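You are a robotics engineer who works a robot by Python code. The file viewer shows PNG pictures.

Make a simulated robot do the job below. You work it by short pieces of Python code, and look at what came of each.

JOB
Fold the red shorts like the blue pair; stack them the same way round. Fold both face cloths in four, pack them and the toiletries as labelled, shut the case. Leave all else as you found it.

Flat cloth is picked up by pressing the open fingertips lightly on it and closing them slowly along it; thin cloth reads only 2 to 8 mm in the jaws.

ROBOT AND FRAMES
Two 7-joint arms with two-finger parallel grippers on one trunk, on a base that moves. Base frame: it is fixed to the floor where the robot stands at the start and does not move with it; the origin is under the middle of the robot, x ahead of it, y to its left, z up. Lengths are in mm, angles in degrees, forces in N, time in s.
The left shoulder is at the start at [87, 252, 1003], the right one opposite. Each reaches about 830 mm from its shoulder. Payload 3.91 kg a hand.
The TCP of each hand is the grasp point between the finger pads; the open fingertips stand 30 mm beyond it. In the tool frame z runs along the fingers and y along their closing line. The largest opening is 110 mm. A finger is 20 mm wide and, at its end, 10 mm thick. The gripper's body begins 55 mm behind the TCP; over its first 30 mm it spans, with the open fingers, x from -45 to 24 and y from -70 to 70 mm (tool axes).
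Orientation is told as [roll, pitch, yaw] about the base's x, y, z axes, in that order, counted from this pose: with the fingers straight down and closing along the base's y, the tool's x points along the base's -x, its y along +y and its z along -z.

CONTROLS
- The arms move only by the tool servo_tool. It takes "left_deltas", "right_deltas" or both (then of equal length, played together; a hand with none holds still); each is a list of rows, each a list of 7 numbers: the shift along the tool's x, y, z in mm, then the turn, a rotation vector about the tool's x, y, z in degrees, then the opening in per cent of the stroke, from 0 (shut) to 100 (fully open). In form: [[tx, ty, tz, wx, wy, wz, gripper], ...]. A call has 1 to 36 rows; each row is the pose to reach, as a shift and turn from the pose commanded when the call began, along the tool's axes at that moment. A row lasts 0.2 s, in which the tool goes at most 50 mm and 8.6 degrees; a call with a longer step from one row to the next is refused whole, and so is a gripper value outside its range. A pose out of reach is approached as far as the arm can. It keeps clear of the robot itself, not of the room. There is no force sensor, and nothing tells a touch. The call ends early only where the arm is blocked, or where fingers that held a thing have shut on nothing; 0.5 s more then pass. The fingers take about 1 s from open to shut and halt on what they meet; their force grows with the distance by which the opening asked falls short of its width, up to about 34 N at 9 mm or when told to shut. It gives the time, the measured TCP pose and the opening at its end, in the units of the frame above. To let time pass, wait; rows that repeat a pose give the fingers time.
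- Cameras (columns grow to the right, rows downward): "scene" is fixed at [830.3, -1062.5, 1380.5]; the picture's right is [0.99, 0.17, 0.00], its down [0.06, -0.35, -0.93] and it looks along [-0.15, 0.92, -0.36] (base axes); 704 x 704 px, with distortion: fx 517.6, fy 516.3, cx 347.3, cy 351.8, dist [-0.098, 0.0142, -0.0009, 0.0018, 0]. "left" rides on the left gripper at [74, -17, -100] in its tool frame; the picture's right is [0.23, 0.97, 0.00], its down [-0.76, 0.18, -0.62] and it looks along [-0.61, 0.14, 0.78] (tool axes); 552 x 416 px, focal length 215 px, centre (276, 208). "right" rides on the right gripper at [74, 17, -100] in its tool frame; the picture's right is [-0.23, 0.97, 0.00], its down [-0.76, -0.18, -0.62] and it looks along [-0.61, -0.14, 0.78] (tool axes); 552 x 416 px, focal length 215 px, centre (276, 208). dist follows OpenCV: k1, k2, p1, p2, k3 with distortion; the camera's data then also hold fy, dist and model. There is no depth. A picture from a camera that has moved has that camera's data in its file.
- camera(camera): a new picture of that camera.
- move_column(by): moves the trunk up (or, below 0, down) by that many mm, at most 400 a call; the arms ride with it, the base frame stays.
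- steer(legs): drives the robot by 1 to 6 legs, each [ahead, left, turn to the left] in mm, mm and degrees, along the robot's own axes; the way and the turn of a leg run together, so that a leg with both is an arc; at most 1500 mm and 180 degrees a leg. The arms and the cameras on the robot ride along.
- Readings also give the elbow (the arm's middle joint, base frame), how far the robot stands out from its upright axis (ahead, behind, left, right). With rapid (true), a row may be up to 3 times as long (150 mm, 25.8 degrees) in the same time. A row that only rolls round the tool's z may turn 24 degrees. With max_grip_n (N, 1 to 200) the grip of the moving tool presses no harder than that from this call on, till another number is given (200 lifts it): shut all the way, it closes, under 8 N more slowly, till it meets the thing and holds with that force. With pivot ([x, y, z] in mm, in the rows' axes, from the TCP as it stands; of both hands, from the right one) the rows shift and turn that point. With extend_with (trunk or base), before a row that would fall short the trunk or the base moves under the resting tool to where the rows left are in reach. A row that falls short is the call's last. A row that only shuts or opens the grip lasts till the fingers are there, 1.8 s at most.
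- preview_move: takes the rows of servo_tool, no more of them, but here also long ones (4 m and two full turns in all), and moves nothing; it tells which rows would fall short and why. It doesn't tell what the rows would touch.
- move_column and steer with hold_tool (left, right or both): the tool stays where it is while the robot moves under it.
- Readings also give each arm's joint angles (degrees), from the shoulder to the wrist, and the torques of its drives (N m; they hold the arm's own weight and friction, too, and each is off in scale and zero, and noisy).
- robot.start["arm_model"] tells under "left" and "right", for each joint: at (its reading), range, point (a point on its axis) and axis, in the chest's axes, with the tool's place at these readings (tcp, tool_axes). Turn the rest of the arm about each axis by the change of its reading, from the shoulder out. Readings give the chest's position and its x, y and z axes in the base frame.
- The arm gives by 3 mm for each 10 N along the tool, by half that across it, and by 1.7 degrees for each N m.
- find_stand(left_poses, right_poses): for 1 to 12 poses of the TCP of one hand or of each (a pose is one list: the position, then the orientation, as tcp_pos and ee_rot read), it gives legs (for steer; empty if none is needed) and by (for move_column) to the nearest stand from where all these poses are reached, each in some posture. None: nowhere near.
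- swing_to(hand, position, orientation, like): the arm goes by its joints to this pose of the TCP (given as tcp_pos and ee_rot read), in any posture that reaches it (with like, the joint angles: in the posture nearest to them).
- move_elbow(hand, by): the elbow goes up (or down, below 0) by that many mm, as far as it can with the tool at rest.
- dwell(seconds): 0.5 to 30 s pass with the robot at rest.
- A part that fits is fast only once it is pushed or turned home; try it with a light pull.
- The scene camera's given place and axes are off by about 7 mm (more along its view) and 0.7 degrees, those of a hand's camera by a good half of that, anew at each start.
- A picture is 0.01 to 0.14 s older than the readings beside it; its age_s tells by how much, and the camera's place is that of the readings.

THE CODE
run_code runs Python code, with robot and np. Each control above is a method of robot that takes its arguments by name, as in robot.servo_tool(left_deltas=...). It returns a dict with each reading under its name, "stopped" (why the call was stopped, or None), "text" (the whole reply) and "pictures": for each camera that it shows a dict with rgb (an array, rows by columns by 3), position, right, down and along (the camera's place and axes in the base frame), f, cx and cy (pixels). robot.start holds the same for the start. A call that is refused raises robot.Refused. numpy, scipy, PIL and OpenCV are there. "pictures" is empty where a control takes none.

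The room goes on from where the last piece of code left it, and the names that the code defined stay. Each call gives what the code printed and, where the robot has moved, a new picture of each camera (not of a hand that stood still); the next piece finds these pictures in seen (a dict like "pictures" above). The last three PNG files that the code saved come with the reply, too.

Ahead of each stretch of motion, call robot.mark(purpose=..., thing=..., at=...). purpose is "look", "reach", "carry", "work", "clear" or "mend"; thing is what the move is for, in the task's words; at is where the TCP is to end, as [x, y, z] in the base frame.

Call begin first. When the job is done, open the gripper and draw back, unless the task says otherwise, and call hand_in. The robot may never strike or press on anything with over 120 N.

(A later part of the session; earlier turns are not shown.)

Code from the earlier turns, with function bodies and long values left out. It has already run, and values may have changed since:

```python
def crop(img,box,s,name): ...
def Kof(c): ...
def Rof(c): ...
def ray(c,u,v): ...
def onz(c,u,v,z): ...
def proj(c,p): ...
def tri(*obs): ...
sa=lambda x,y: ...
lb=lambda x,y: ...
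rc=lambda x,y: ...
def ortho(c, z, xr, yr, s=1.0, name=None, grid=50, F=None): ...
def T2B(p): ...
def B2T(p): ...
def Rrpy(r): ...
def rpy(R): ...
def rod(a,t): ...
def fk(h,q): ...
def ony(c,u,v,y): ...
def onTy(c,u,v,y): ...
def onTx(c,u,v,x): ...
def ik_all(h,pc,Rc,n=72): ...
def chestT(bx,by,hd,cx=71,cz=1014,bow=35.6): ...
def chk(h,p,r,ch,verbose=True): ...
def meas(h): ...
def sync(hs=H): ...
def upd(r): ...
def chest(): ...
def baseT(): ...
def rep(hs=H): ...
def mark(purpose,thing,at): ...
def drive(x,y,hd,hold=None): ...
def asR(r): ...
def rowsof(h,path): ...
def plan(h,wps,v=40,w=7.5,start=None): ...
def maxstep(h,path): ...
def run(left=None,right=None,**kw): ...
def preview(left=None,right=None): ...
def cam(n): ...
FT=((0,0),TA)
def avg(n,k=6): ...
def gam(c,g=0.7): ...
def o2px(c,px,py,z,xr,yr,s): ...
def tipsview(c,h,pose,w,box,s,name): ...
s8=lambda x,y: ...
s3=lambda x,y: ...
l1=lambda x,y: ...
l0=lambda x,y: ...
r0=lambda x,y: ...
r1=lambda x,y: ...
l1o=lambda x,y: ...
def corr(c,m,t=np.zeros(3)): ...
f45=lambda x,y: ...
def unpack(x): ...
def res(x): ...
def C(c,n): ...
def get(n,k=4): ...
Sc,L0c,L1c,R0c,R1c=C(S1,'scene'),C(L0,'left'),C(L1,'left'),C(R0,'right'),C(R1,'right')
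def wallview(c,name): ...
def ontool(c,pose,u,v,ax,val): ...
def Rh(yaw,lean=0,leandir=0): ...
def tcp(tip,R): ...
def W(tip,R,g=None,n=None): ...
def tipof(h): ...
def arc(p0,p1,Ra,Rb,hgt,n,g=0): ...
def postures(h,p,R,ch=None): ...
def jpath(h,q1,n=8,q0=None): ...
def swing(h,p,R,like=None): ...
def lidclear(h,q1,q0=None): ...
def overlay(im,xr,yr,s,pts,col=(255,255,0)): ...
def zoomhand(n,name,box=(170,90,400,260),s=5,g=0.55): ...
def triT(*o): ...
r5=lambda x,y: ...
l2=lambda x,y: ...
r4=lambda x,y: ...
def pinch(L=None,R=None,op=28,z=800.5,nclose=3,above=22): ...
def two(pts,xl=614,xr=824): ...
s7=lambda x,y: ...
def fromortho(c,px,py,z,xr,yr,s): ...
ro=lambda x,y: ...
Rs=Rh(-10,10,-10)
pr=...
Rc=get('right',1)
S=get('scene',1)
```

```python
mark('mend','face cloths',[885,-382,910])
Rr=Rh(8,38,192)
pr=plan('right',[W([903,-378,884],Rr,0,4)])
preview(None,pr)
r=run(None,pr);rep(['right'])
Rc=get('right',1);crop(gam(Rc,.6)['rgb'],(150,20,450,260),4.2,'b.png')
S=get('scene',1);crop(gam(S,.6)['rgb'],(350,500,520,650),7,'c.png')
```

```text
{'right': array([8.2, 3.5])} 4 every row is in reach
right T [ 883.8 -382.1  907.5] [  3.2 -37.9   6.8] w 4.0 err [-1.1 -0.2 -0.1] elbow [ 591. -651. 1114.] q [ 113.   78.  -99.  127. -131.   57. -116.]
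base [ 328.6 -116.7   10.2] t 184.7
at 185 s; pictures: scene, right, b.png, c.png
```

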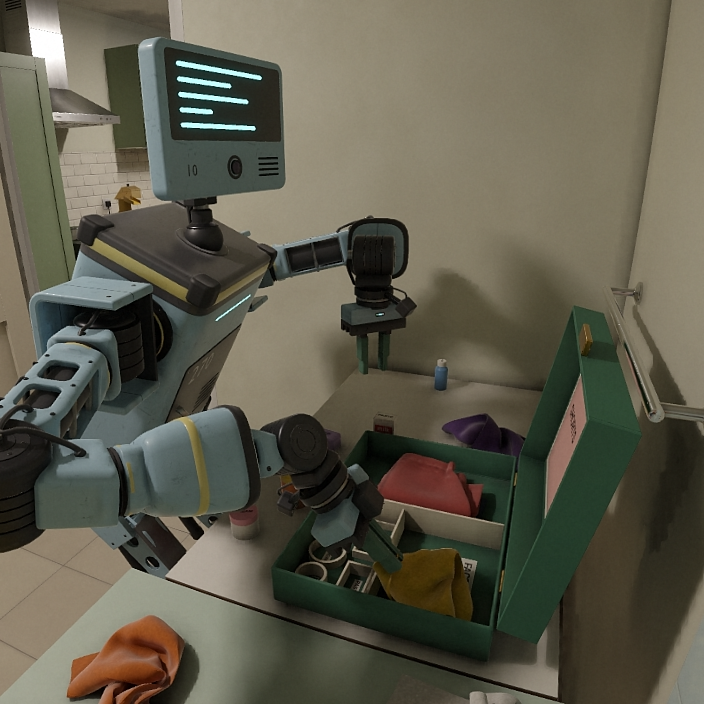

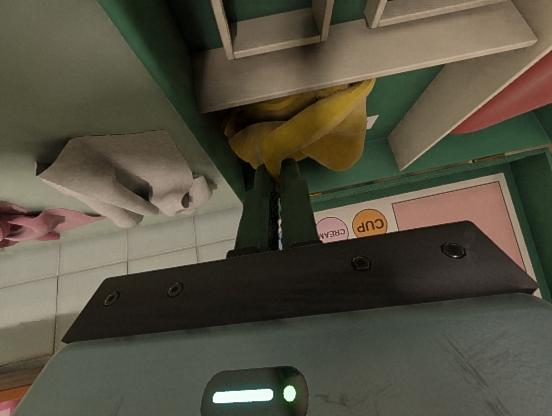

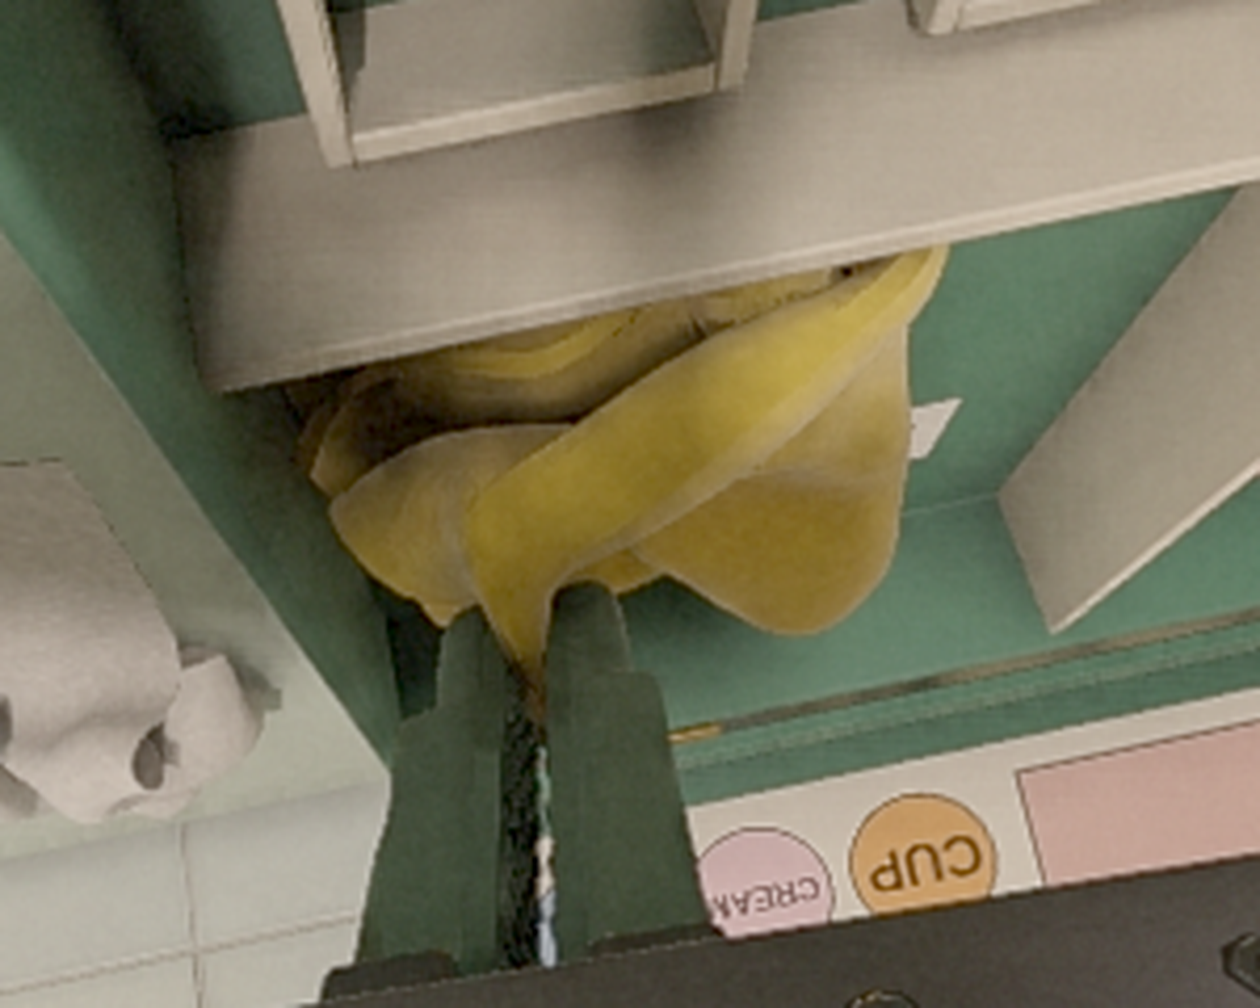

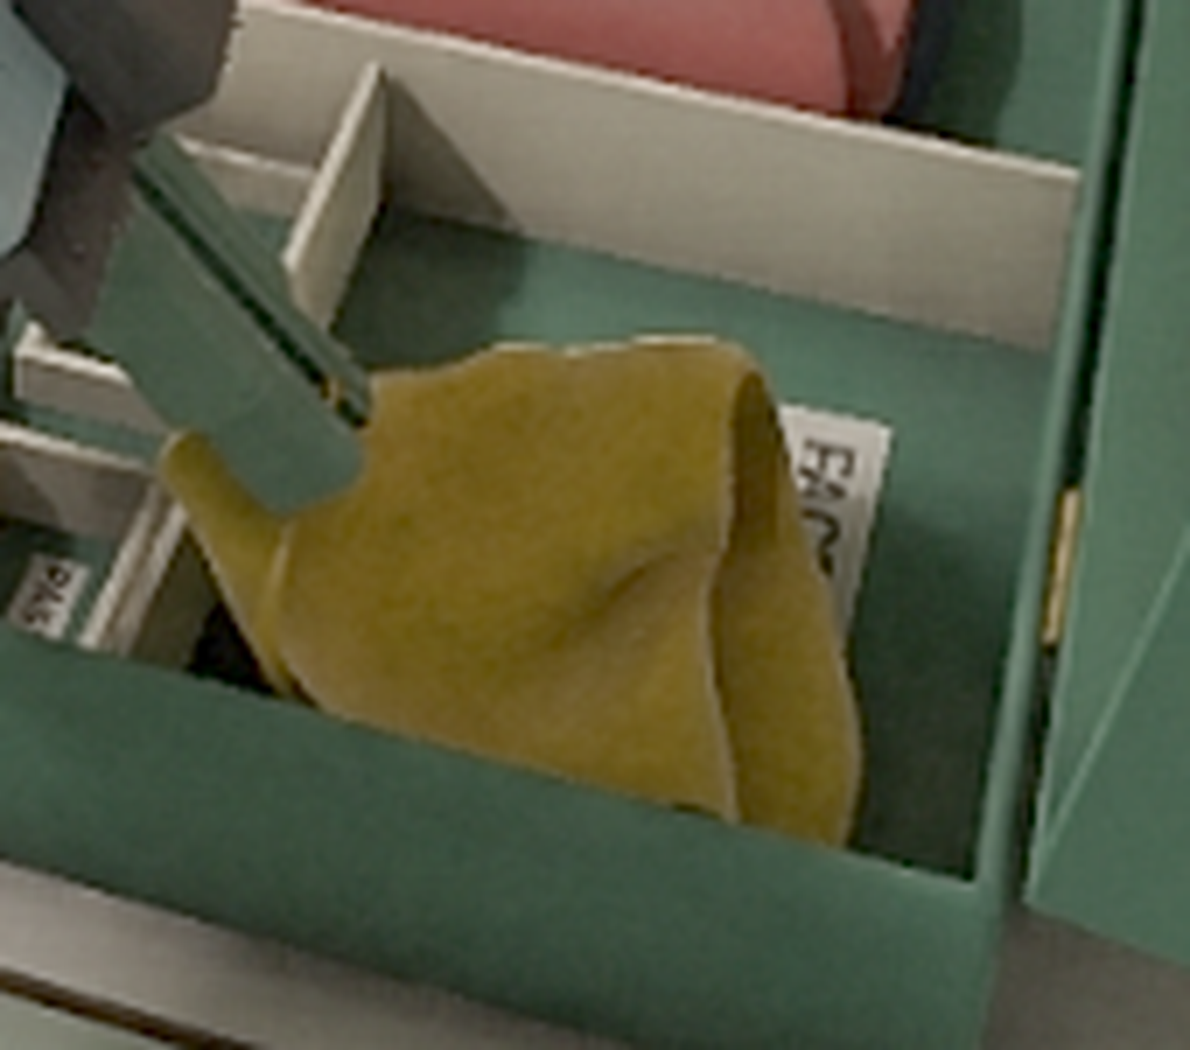

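```python
mark('clear','face cloths',[930,-345,950])
run(None,plan('right',[W([903,-378,884],Rr,30,1)]))
pr=plan('right',[W([875,-383,915],Rr,30,2),W([900,-362,930],Rh(-3,18,190),30,3),W([930,-345,920],Rh(-12),30,3)])
r=run(None,pr);rep(['right'])
S=get('scene',2);crop(gam(S,.6)['rgb'],(360,500,520,650),7,'a.png')
Rc=get('right',2);ortho(gam(Rc,.6),830,(840,1040),(-430,-200),4.5,'b.png',F=FT,grid=20)
```

```text
right T [ 929.4 -344.9  949.4] [  0.1   0.1 -12.3] w 30.0 err [-0.6  0.1 -0.6] elbow [ 704. -557. 1141.] q [ 122.   52.  -94.   91.  -88.   90. -119.]
base [ 328.7 -116.7   10.2] t 187.7
at 188 s; pictures: scene, right, a.png, b.png
```

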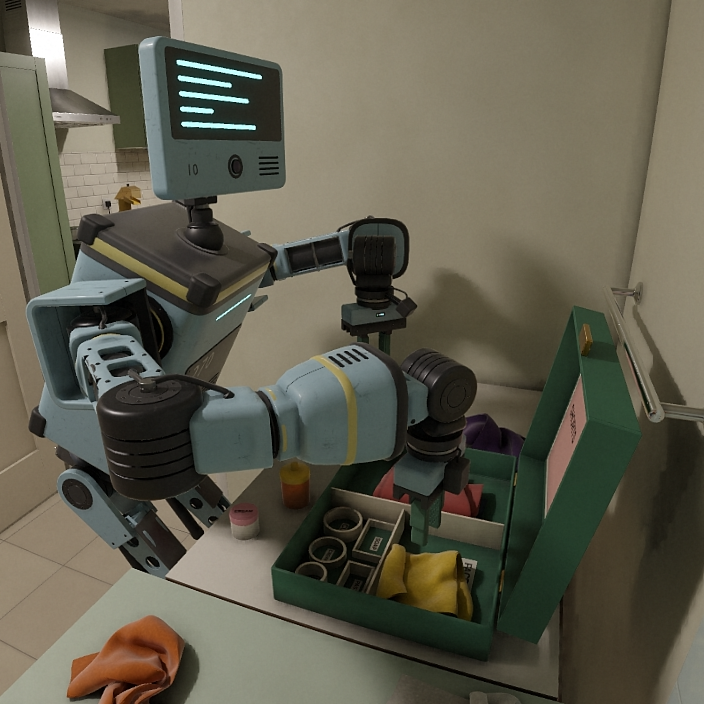

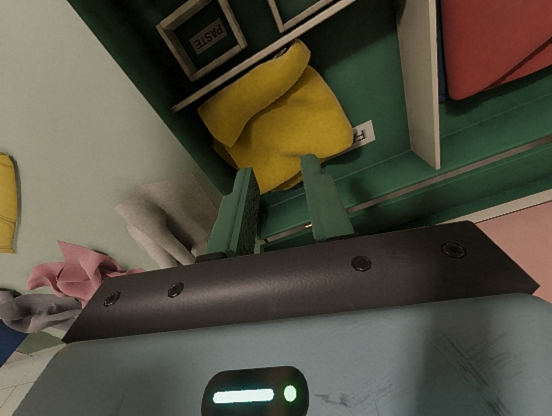

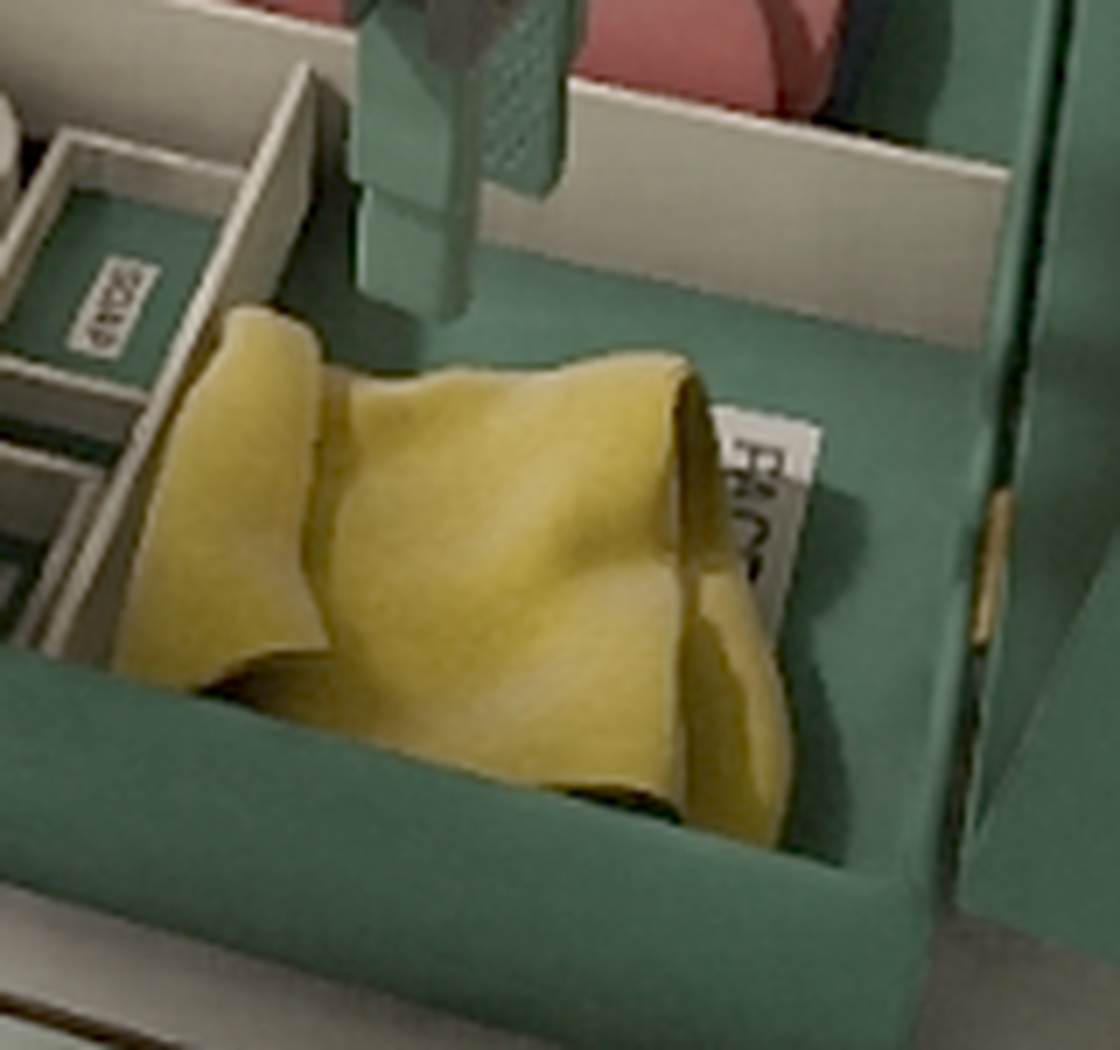

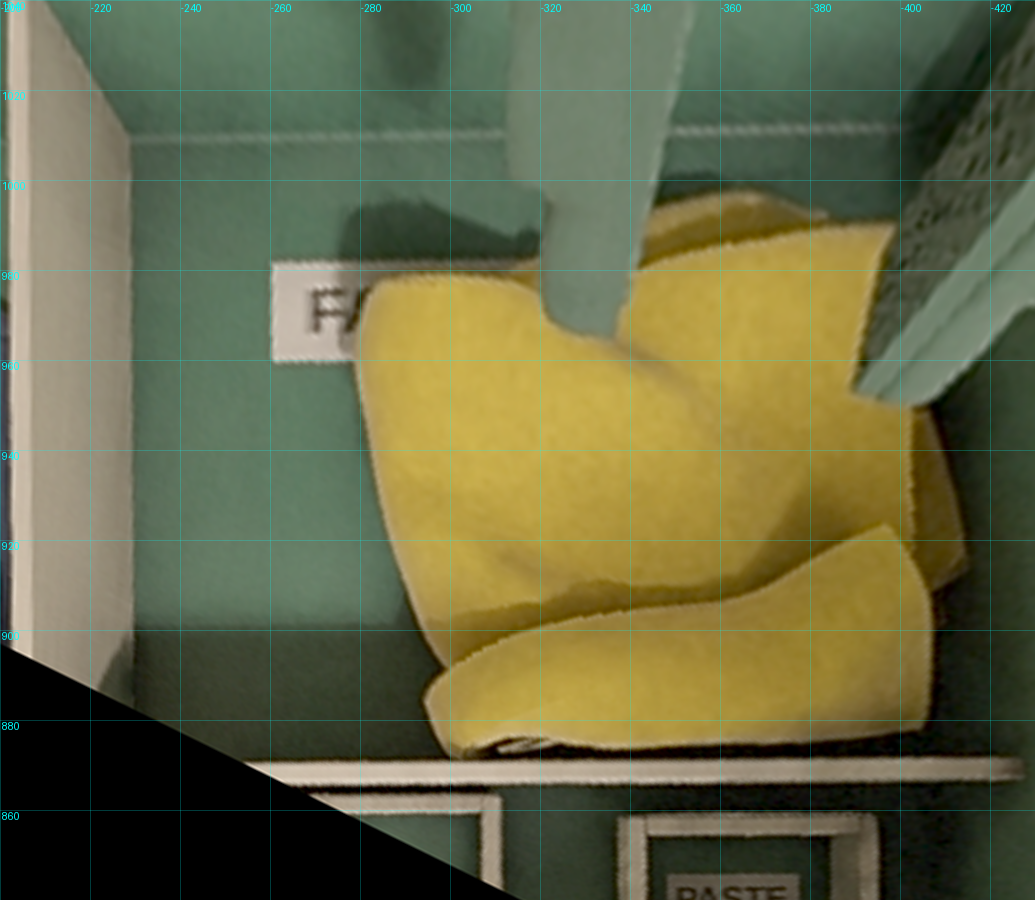

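```python
s7=lambda x,y:(S,360+x/7-.5,500+y/7-.5)
ro=lambda x,y:fromortho(Rc,x,y,830,(840,1040),(-430,-200),4.5)
print('cap',triT(s7(255,310),ro(428,705)),'corner',triT(s7(328,648),ro(885,527)),'edge notch',triT(s7(300,545),ro(735,600)),'edge',triT(s7(318,400),ro(540,628)),'far fold',triT(s7(680,360),ro(372,282)))
crop(gam(Rc,.6)['rgb'],(180,20,390,210),6,'a.png')
# the white cloth, from this picture
ortho(gam(Rc,.8),800,(820,1130),(-760,-430),3,'b.png',F=FT,grid=50)
ortho(gam(R1c,.8),800,(480,1130),(-900,-430),2,'c.png',F=FT,grid=50)
```

```text
cap (array([ 880., -297.,  840.]), [3.1, 3.1]) corner (array([ 917., -391.,  847.]), [1.0, 1.0]) edge notch (array([ 904., -361.,  840.]), [0.6, 0.6]) edge (array([ 898., -320.,  840.]), [1.2, 1.2]) far fold (array([ 968., -286.,  844.]), [2.5, 2.5])
at 188 s; pictures: a.png, b.png, c.png
```

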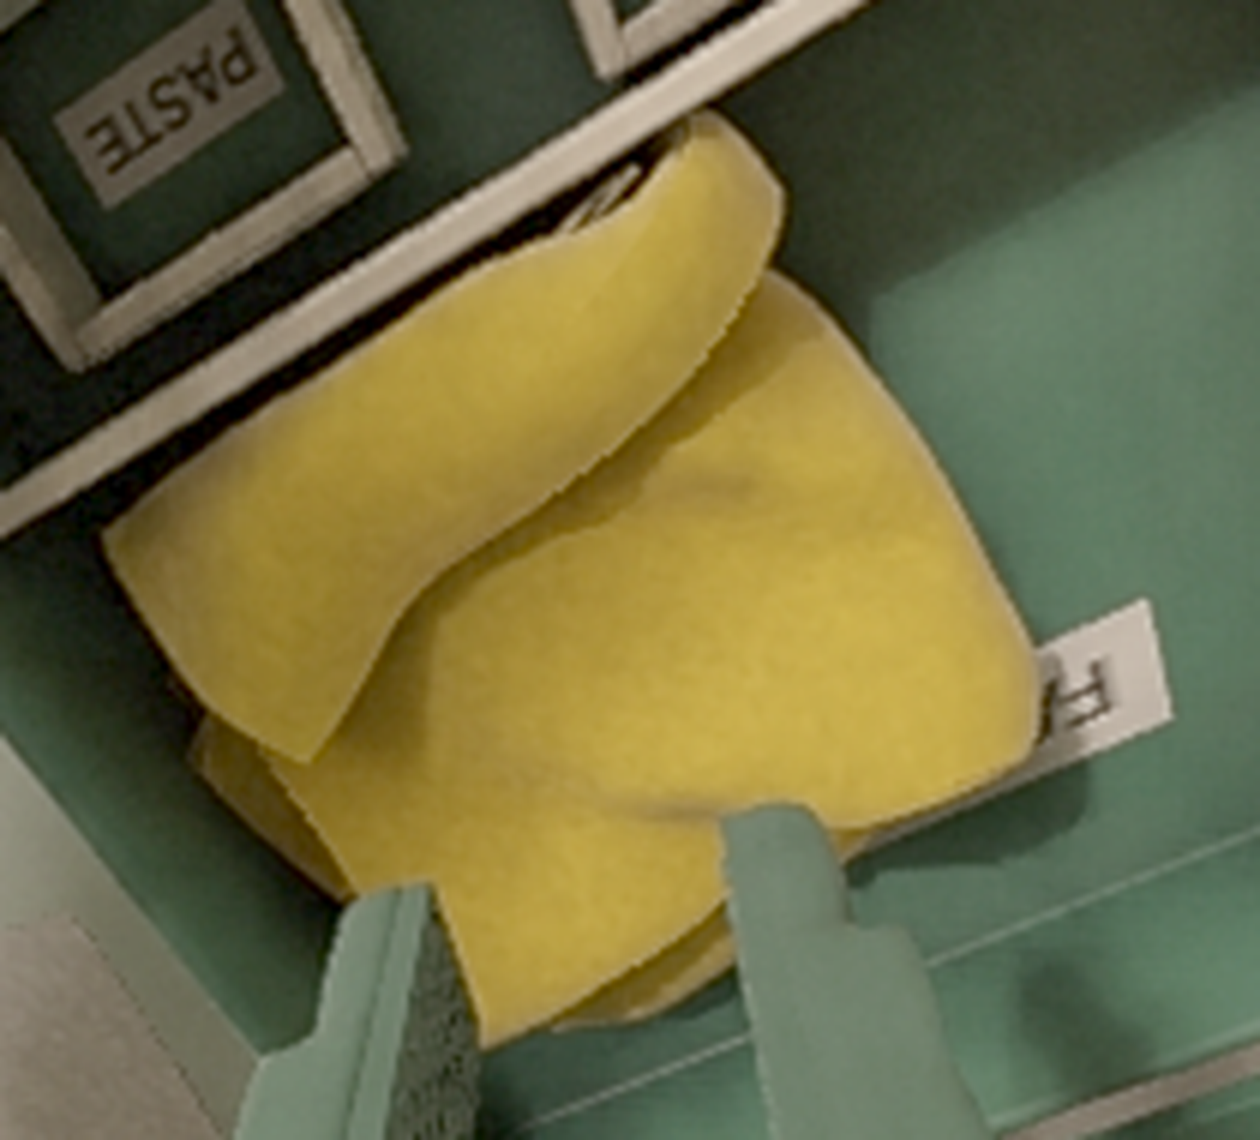

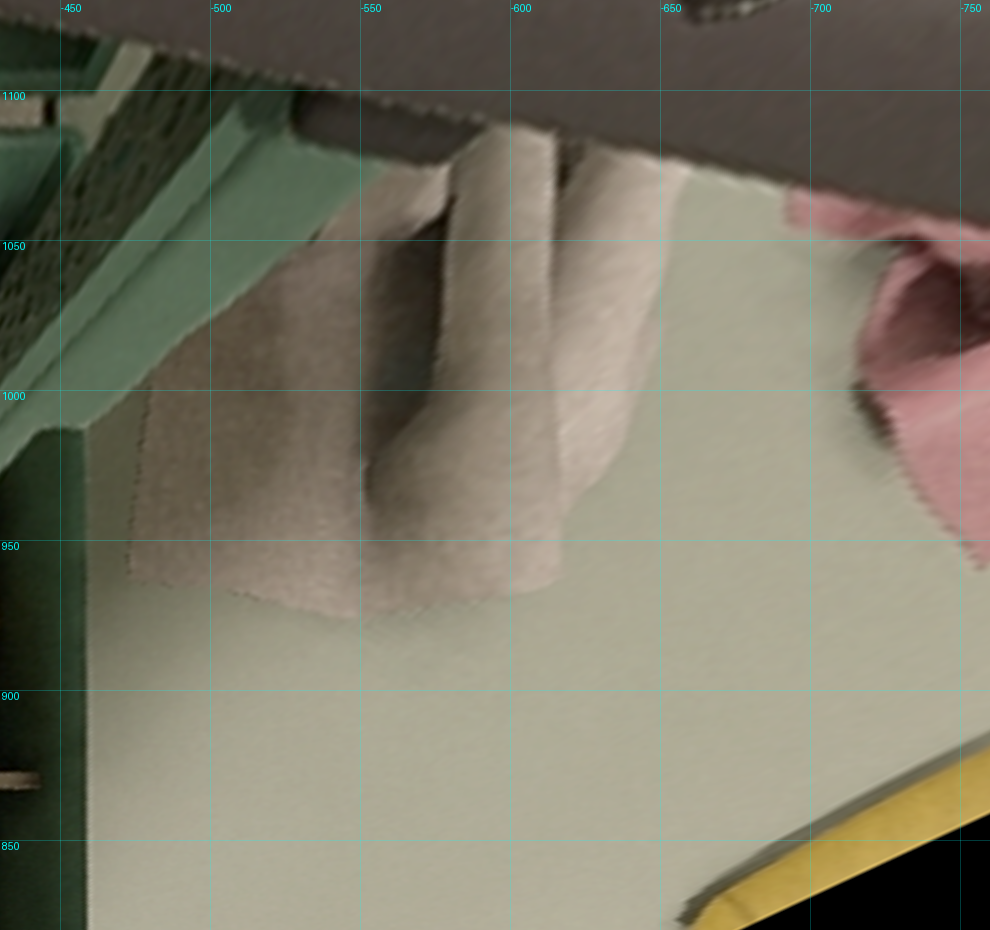

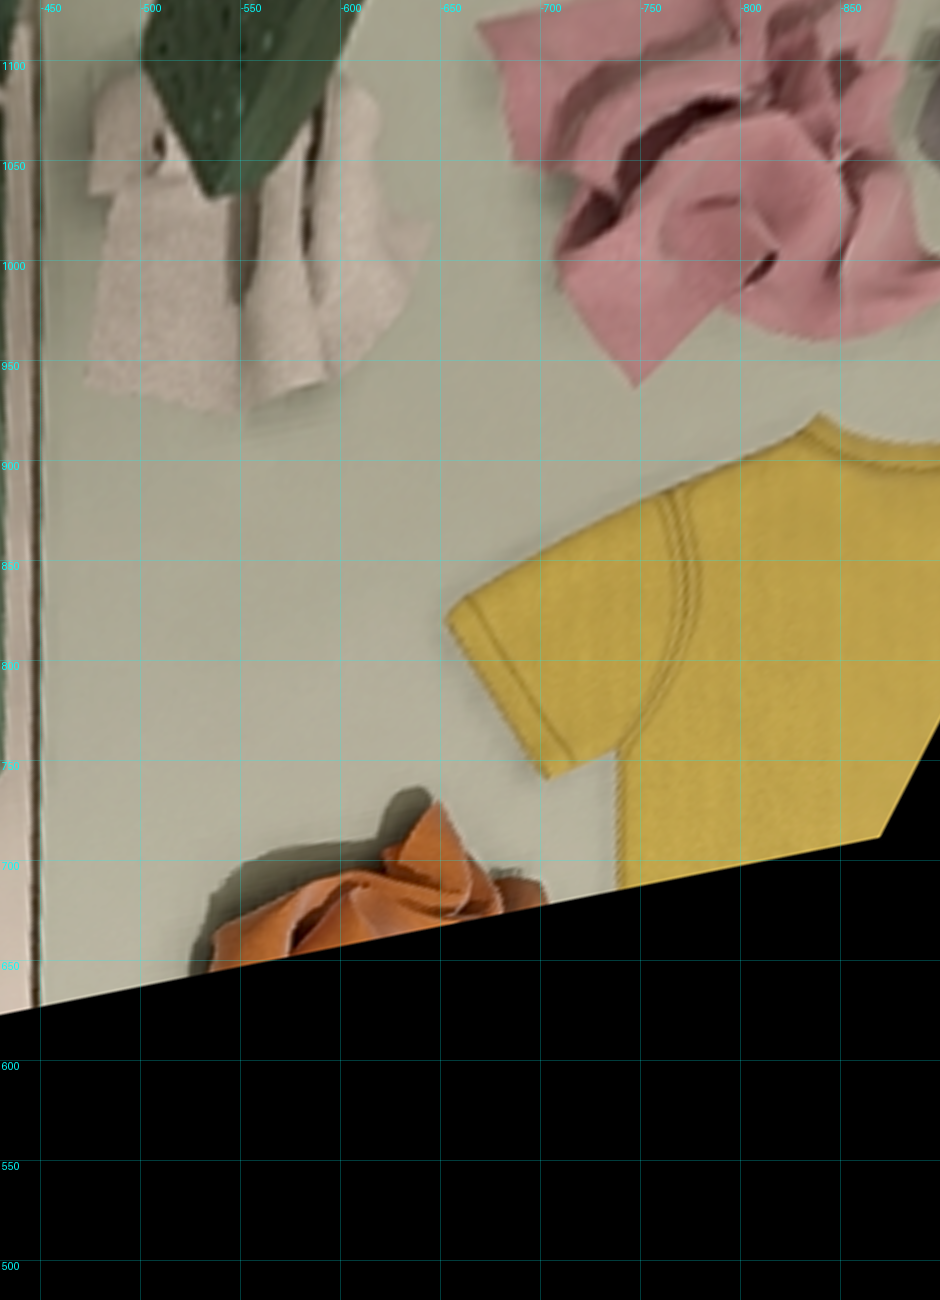

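```python
mark('mend','face cloths',[897,-312,861])
Rs=Rh(-90)
pr=plan('right',[W([910,-325,900],Rh(-52),26,5),W([897,-312,870],Rs,26,5),W([897,-312,831],Rs,26,3)])
r=run(None,pr);rep(['right'])
r=run(None,plan('right',[W([897,-312,831],Rs,0,2)]));rep(['right'])
Rc=get('right',1);crop(gam(Rc,.6)['rgb'],(150,20,420,260),4.5,'b.png')
```

```text
right T [ 896.7 -311.9  861.4] [ -0.1   0.  -90. ] w 26.0 err [-0.3  0.1  0.4] elbow [ 709. -550. 1109.] q [114.  51. -98.  98. -94.  80. -33.]
base [ 328.7 -116.7   10.2] t 190.9
right T [ 896.5 -312.3  861.5] [ -0.1   0.  -89.9] w 2.4 err [-0.5 -0.3  0.5] elbow [ 709. -550. 1109.] q [114.  51. -98.  98. -94.  80. -33.]
base [ 328.6 -116.7   10.2] t 192.3
at 192 s; pictures: scene, right, b.png
```

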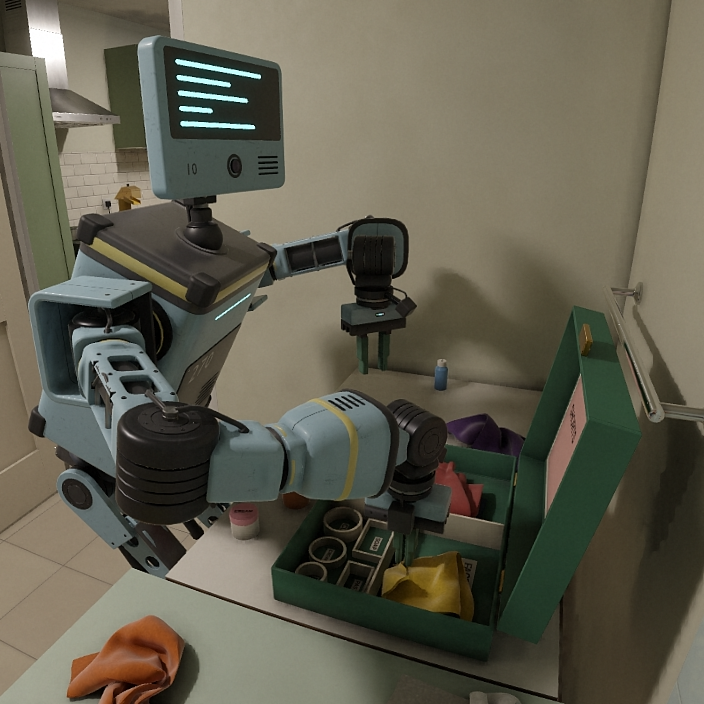

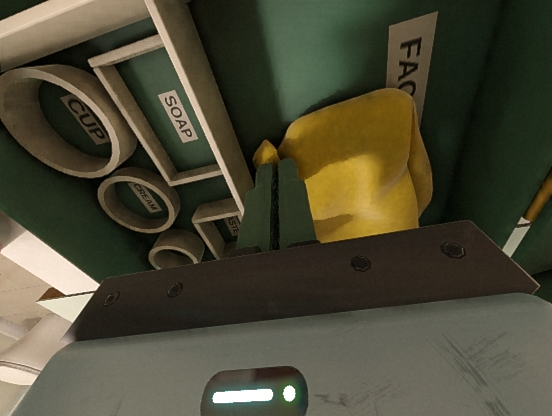

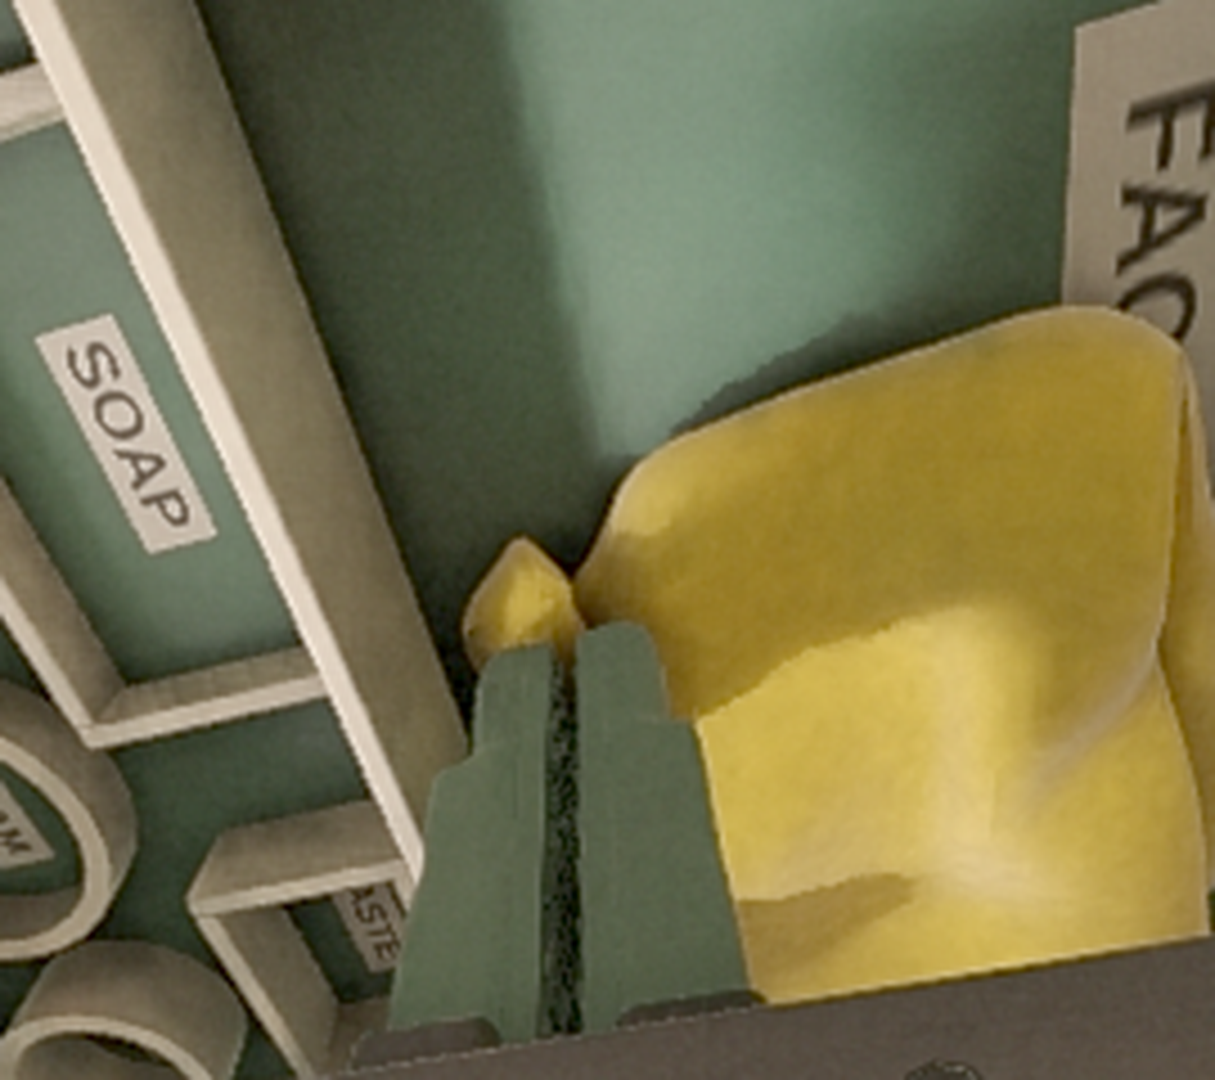

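```python
mark('mend','face cloths',[915,-310,1170])
pr=plan('right',[W([910,-312,900],Rs,0,4),W([925,-312,1050],Rs,0,5),W([915,-305,1142],Rs,0,4)])
preview(None,pr)
r=run(None,pr);rep(['right'])
S=get('scene',1);crop(gam(S,.6)['rgb'],(330,290,560,640),3.4,'a.png')
Rc=get('right',1);crop(gam(Rc,.6)['rgb'],(150,20,420,260),4.5,'b.png')
```

```text
{'right': array([33.2,  0. ])} 13 every row is in reach
right T [ 914.6 -305.4 1171.8] [ -0.2  -0.1 -90.1] w 2.4 err [-0.4 -0.4 -0.2] elbow [ 708. -506. 1254.] q [146.  41. -94.  79. -71. 109. -40.]
base [ 328.6 -116.7   10.2] t 195.4
at 196 s; pictures: scene, right, a.png, b.png
```

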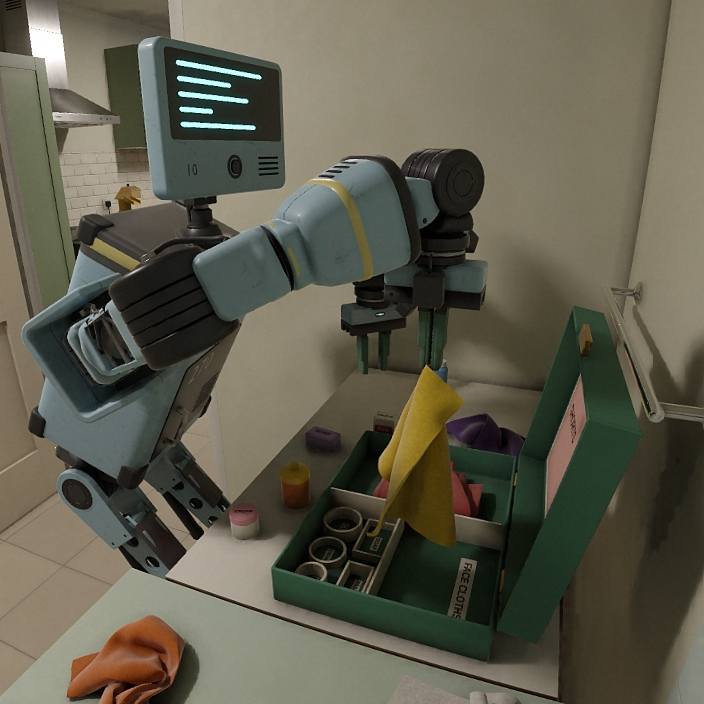

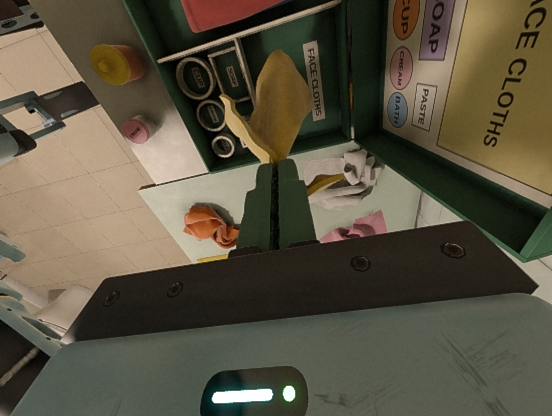

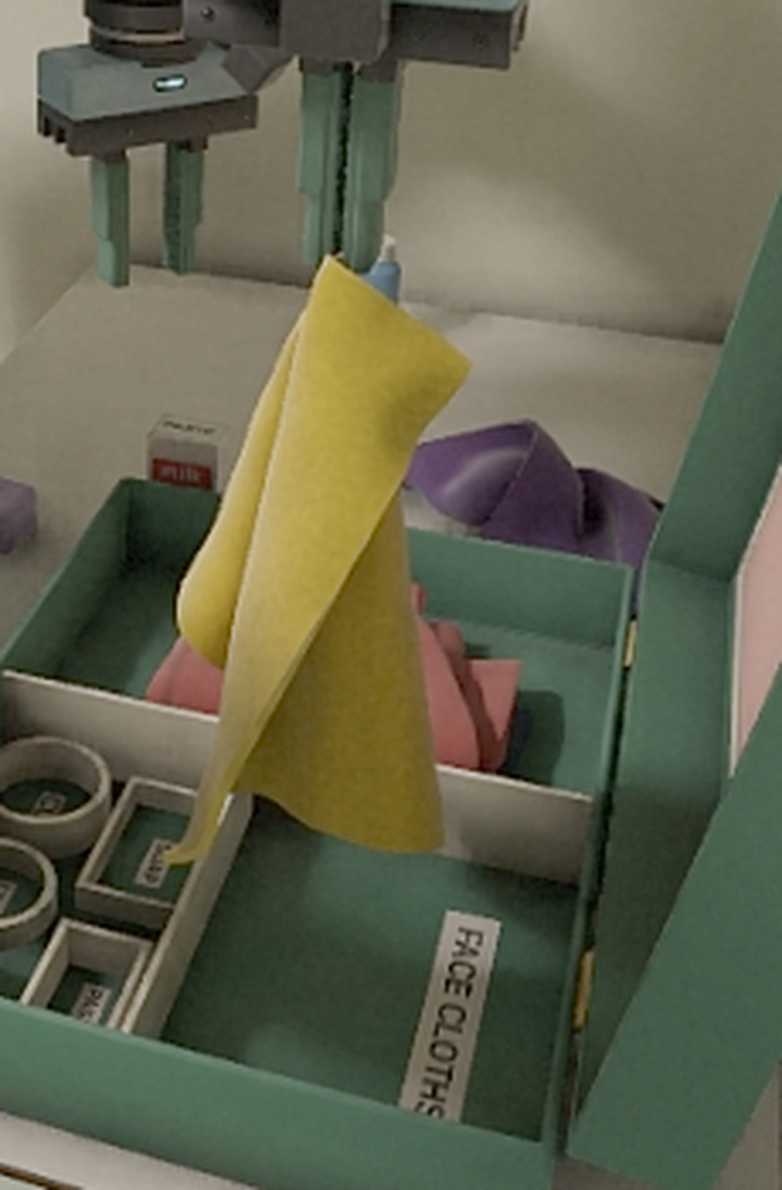

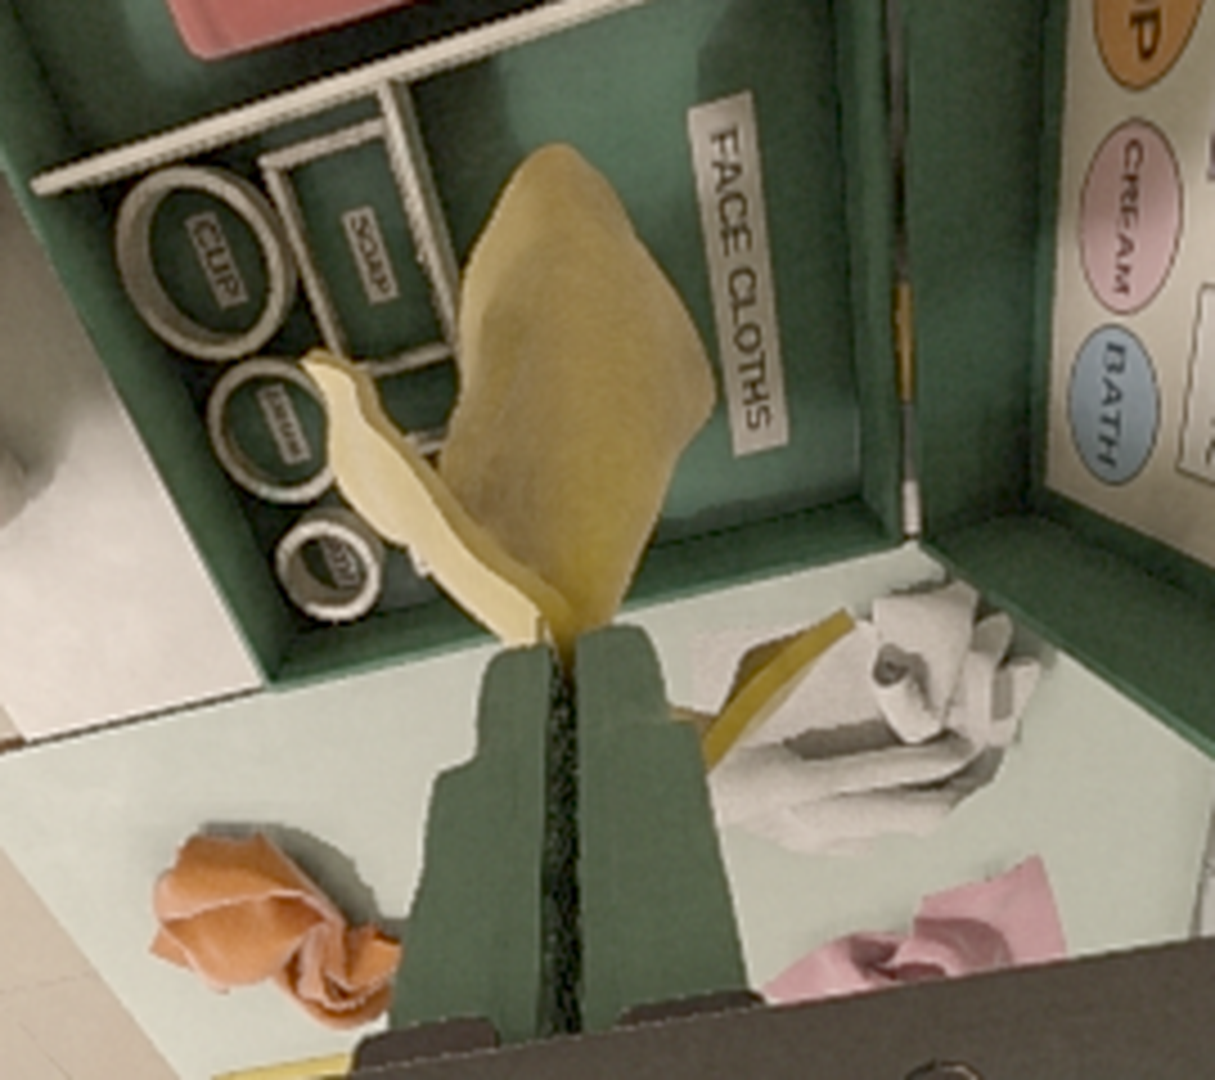

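```python
print(onTy(S,455,541,-320),onTy(S,380,543,-330),onTy(S,468,397,-380))
mark('carry','face cloths',[870,165,1190])
r=run(None,plan('right',[W([905,-300,1165],Rh(-92,8,180),0,2)]))
r=drive(329,-117,55);rep()
S=get('scene',1);crop(gam(S,.6)['rgb'],(360,220,560,440),5,'a.png')
Rc=get('right',1);crop(gam(Rc,.6)['rgb'],(150,20,420,260),4.5,'b.png')
```

```text
[ 965.2 -320.   888.7] [ 861. -330.  863.] [ 970.2 -380.  1138.5]
left T [ 569.3  240.7 1030.5] [   0.1   -0.  -179.8] w 29.6 err [0. 0. 0.] elbow [ 295.  379. 1198.] q [130.  16. -88. 102. -77.  93.  32.]
right T [ 862.9  156.2 1194.7] [  7.9   0.2 -47.3] w 2.4 err [0. 0. 0.] elbow [ 873. -146. 1264.] q [150.  44. -92.  86. -74. 106. -34.]
base [ 328.6 -118.7   55.1] t 199.9
at 201 s; pictures: scene, right, left, a.png, b.png
```

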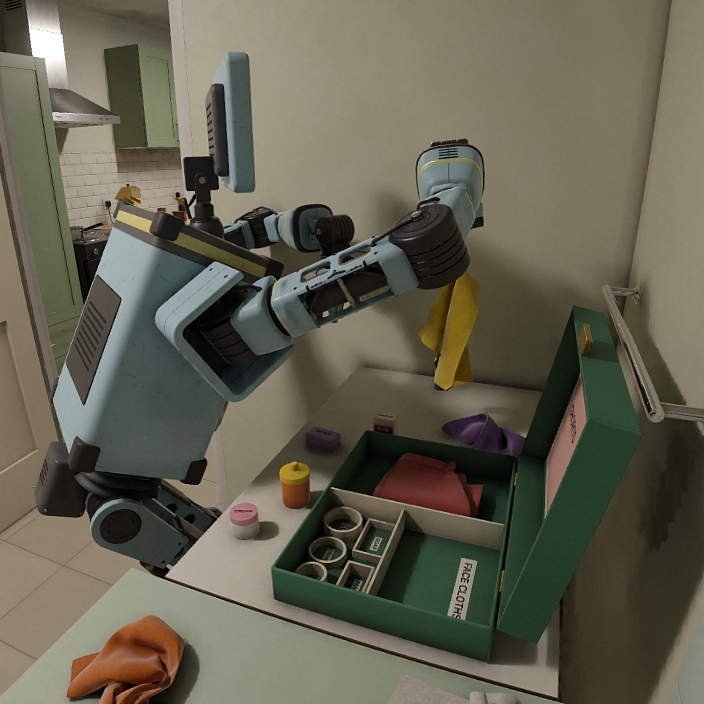

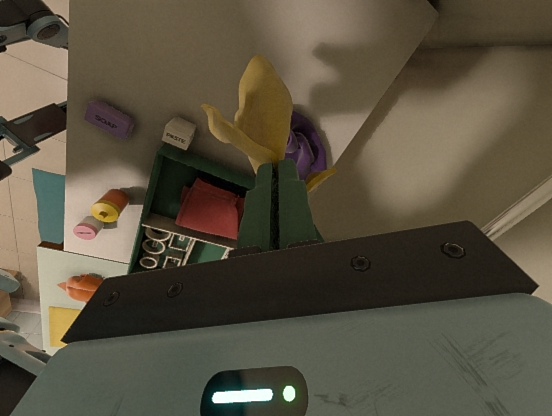

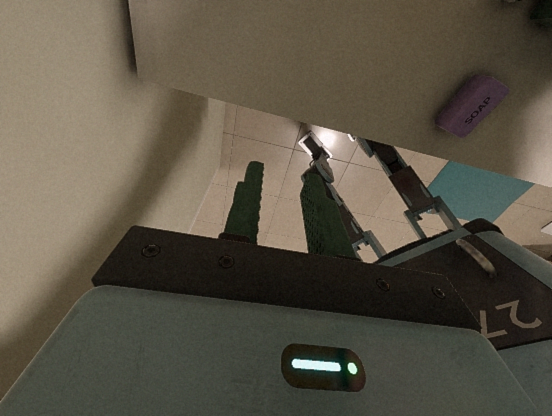

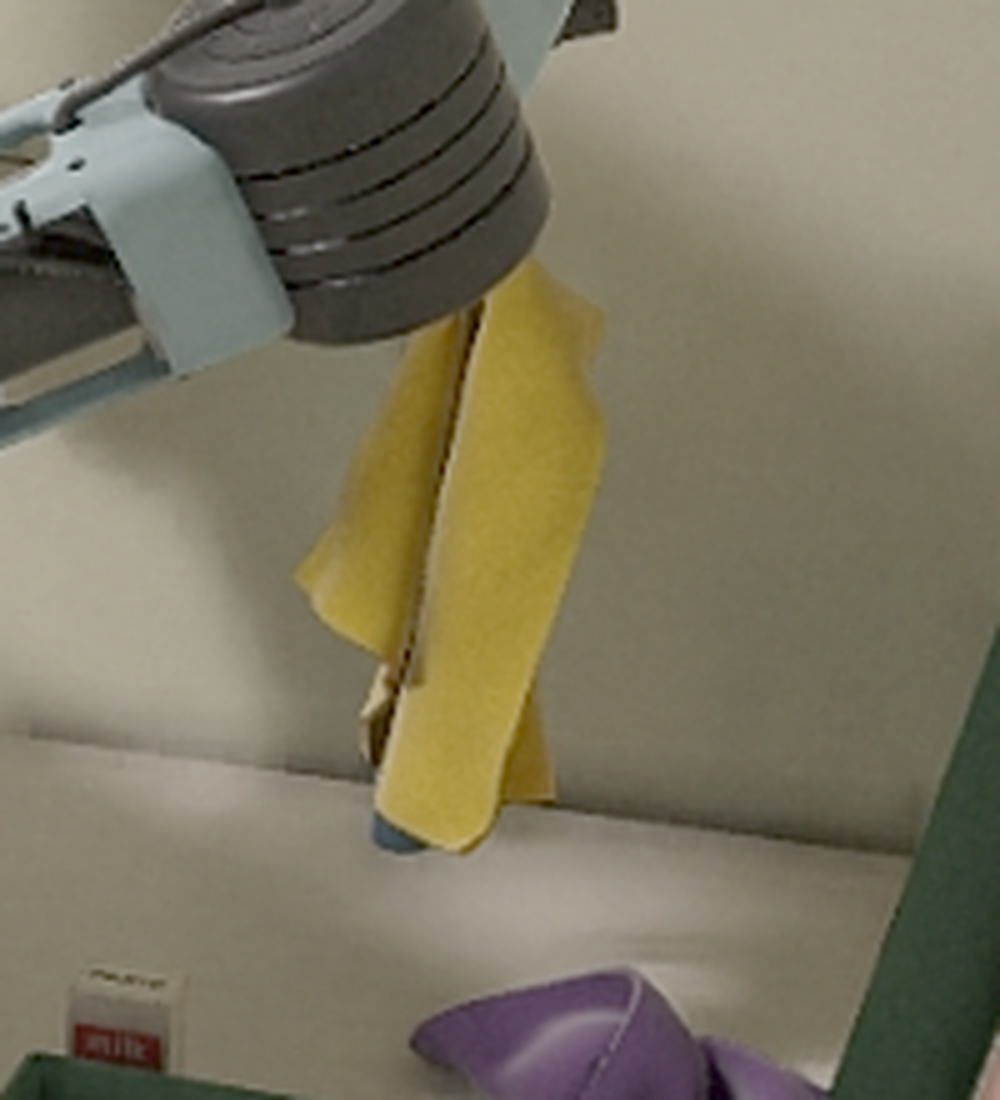

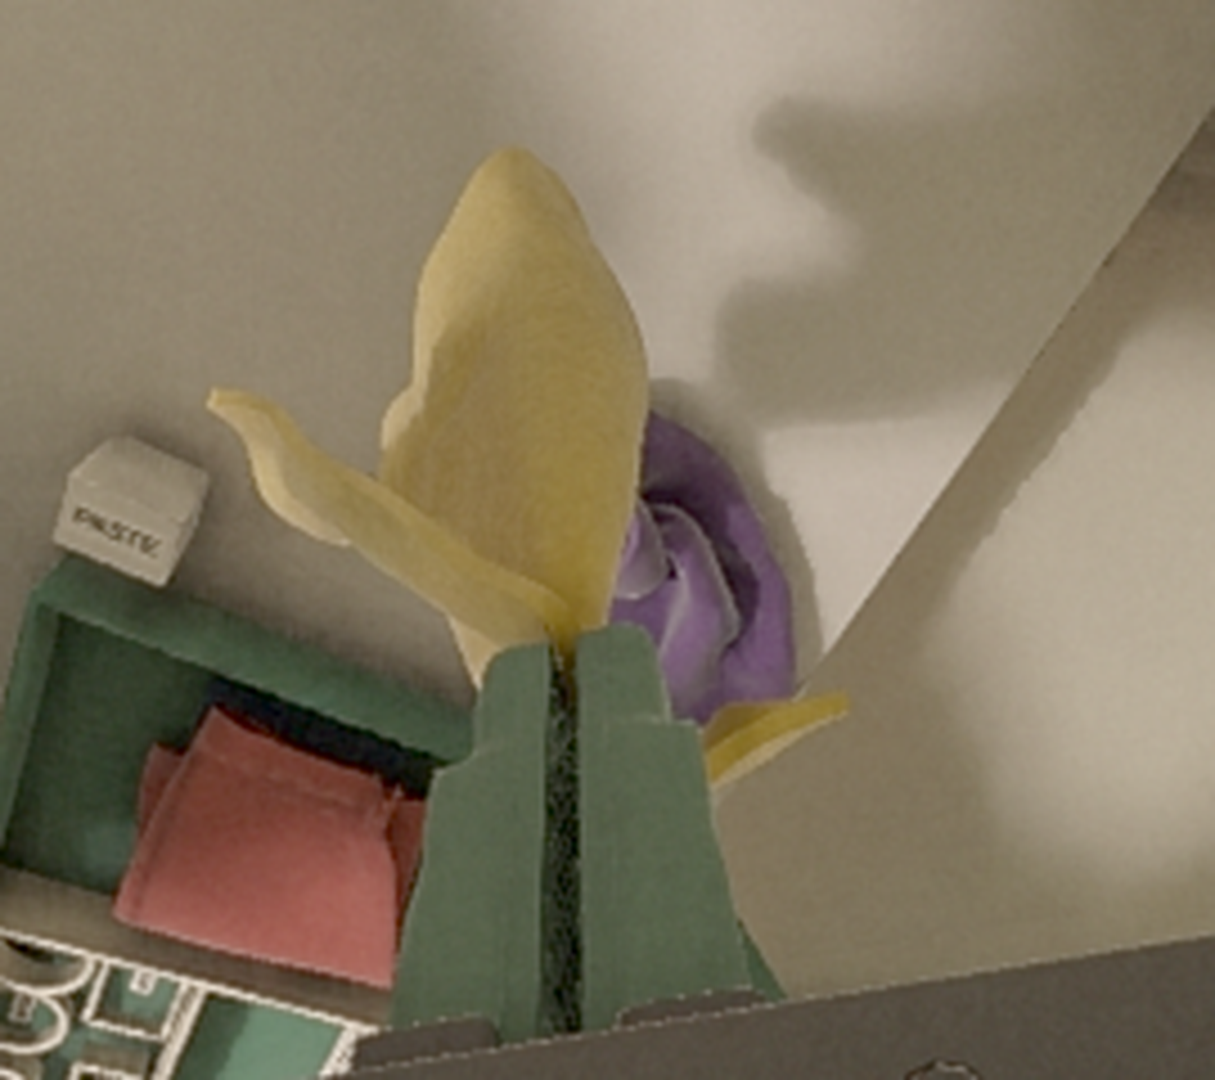

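```python
mark('carry','face cloths',[728,318,843])
pr=plan('right',[W([810,160,1150],Rh(-105,4,-150),0,8),W([745,135,1105],Rh(-165),0,8),W([735,140,1075],Rh(-180),0,2),W([732,190,985],Rh(-180,6,90),0,3),W([730,255,885],Rh(-180,14,90),0,3),W([728,308,818],Rh(-180,20,90),0,3)])
preview(None,pr)
r=run(None,pr);rep(['right'])
S=get('scene',1);crop(gam(S,.6)['rgb'],(320,330,500,450),6,'a.png')
Rc=get('right',1);ortho(gam(Rc,.6),803,(560,900),(20,400),3,'b.png',F=FT,grid=20)
```

```text
{'right': array([42.9,  7.5])} 27 every row is in reach
right T [727.5 317.9 846.1] [ 19.9   0.  179.9] w 2.4 err [-0.5 -0.4 -0.1] elbow [ 734.   86. 1108.] q [ 117.   -2. -115.   42.  -69.   92.   96.]
base [ 328.5 -118.7   55.1] t 207.1
at 207 s; pictures: scene, right, a.png, b.png
```

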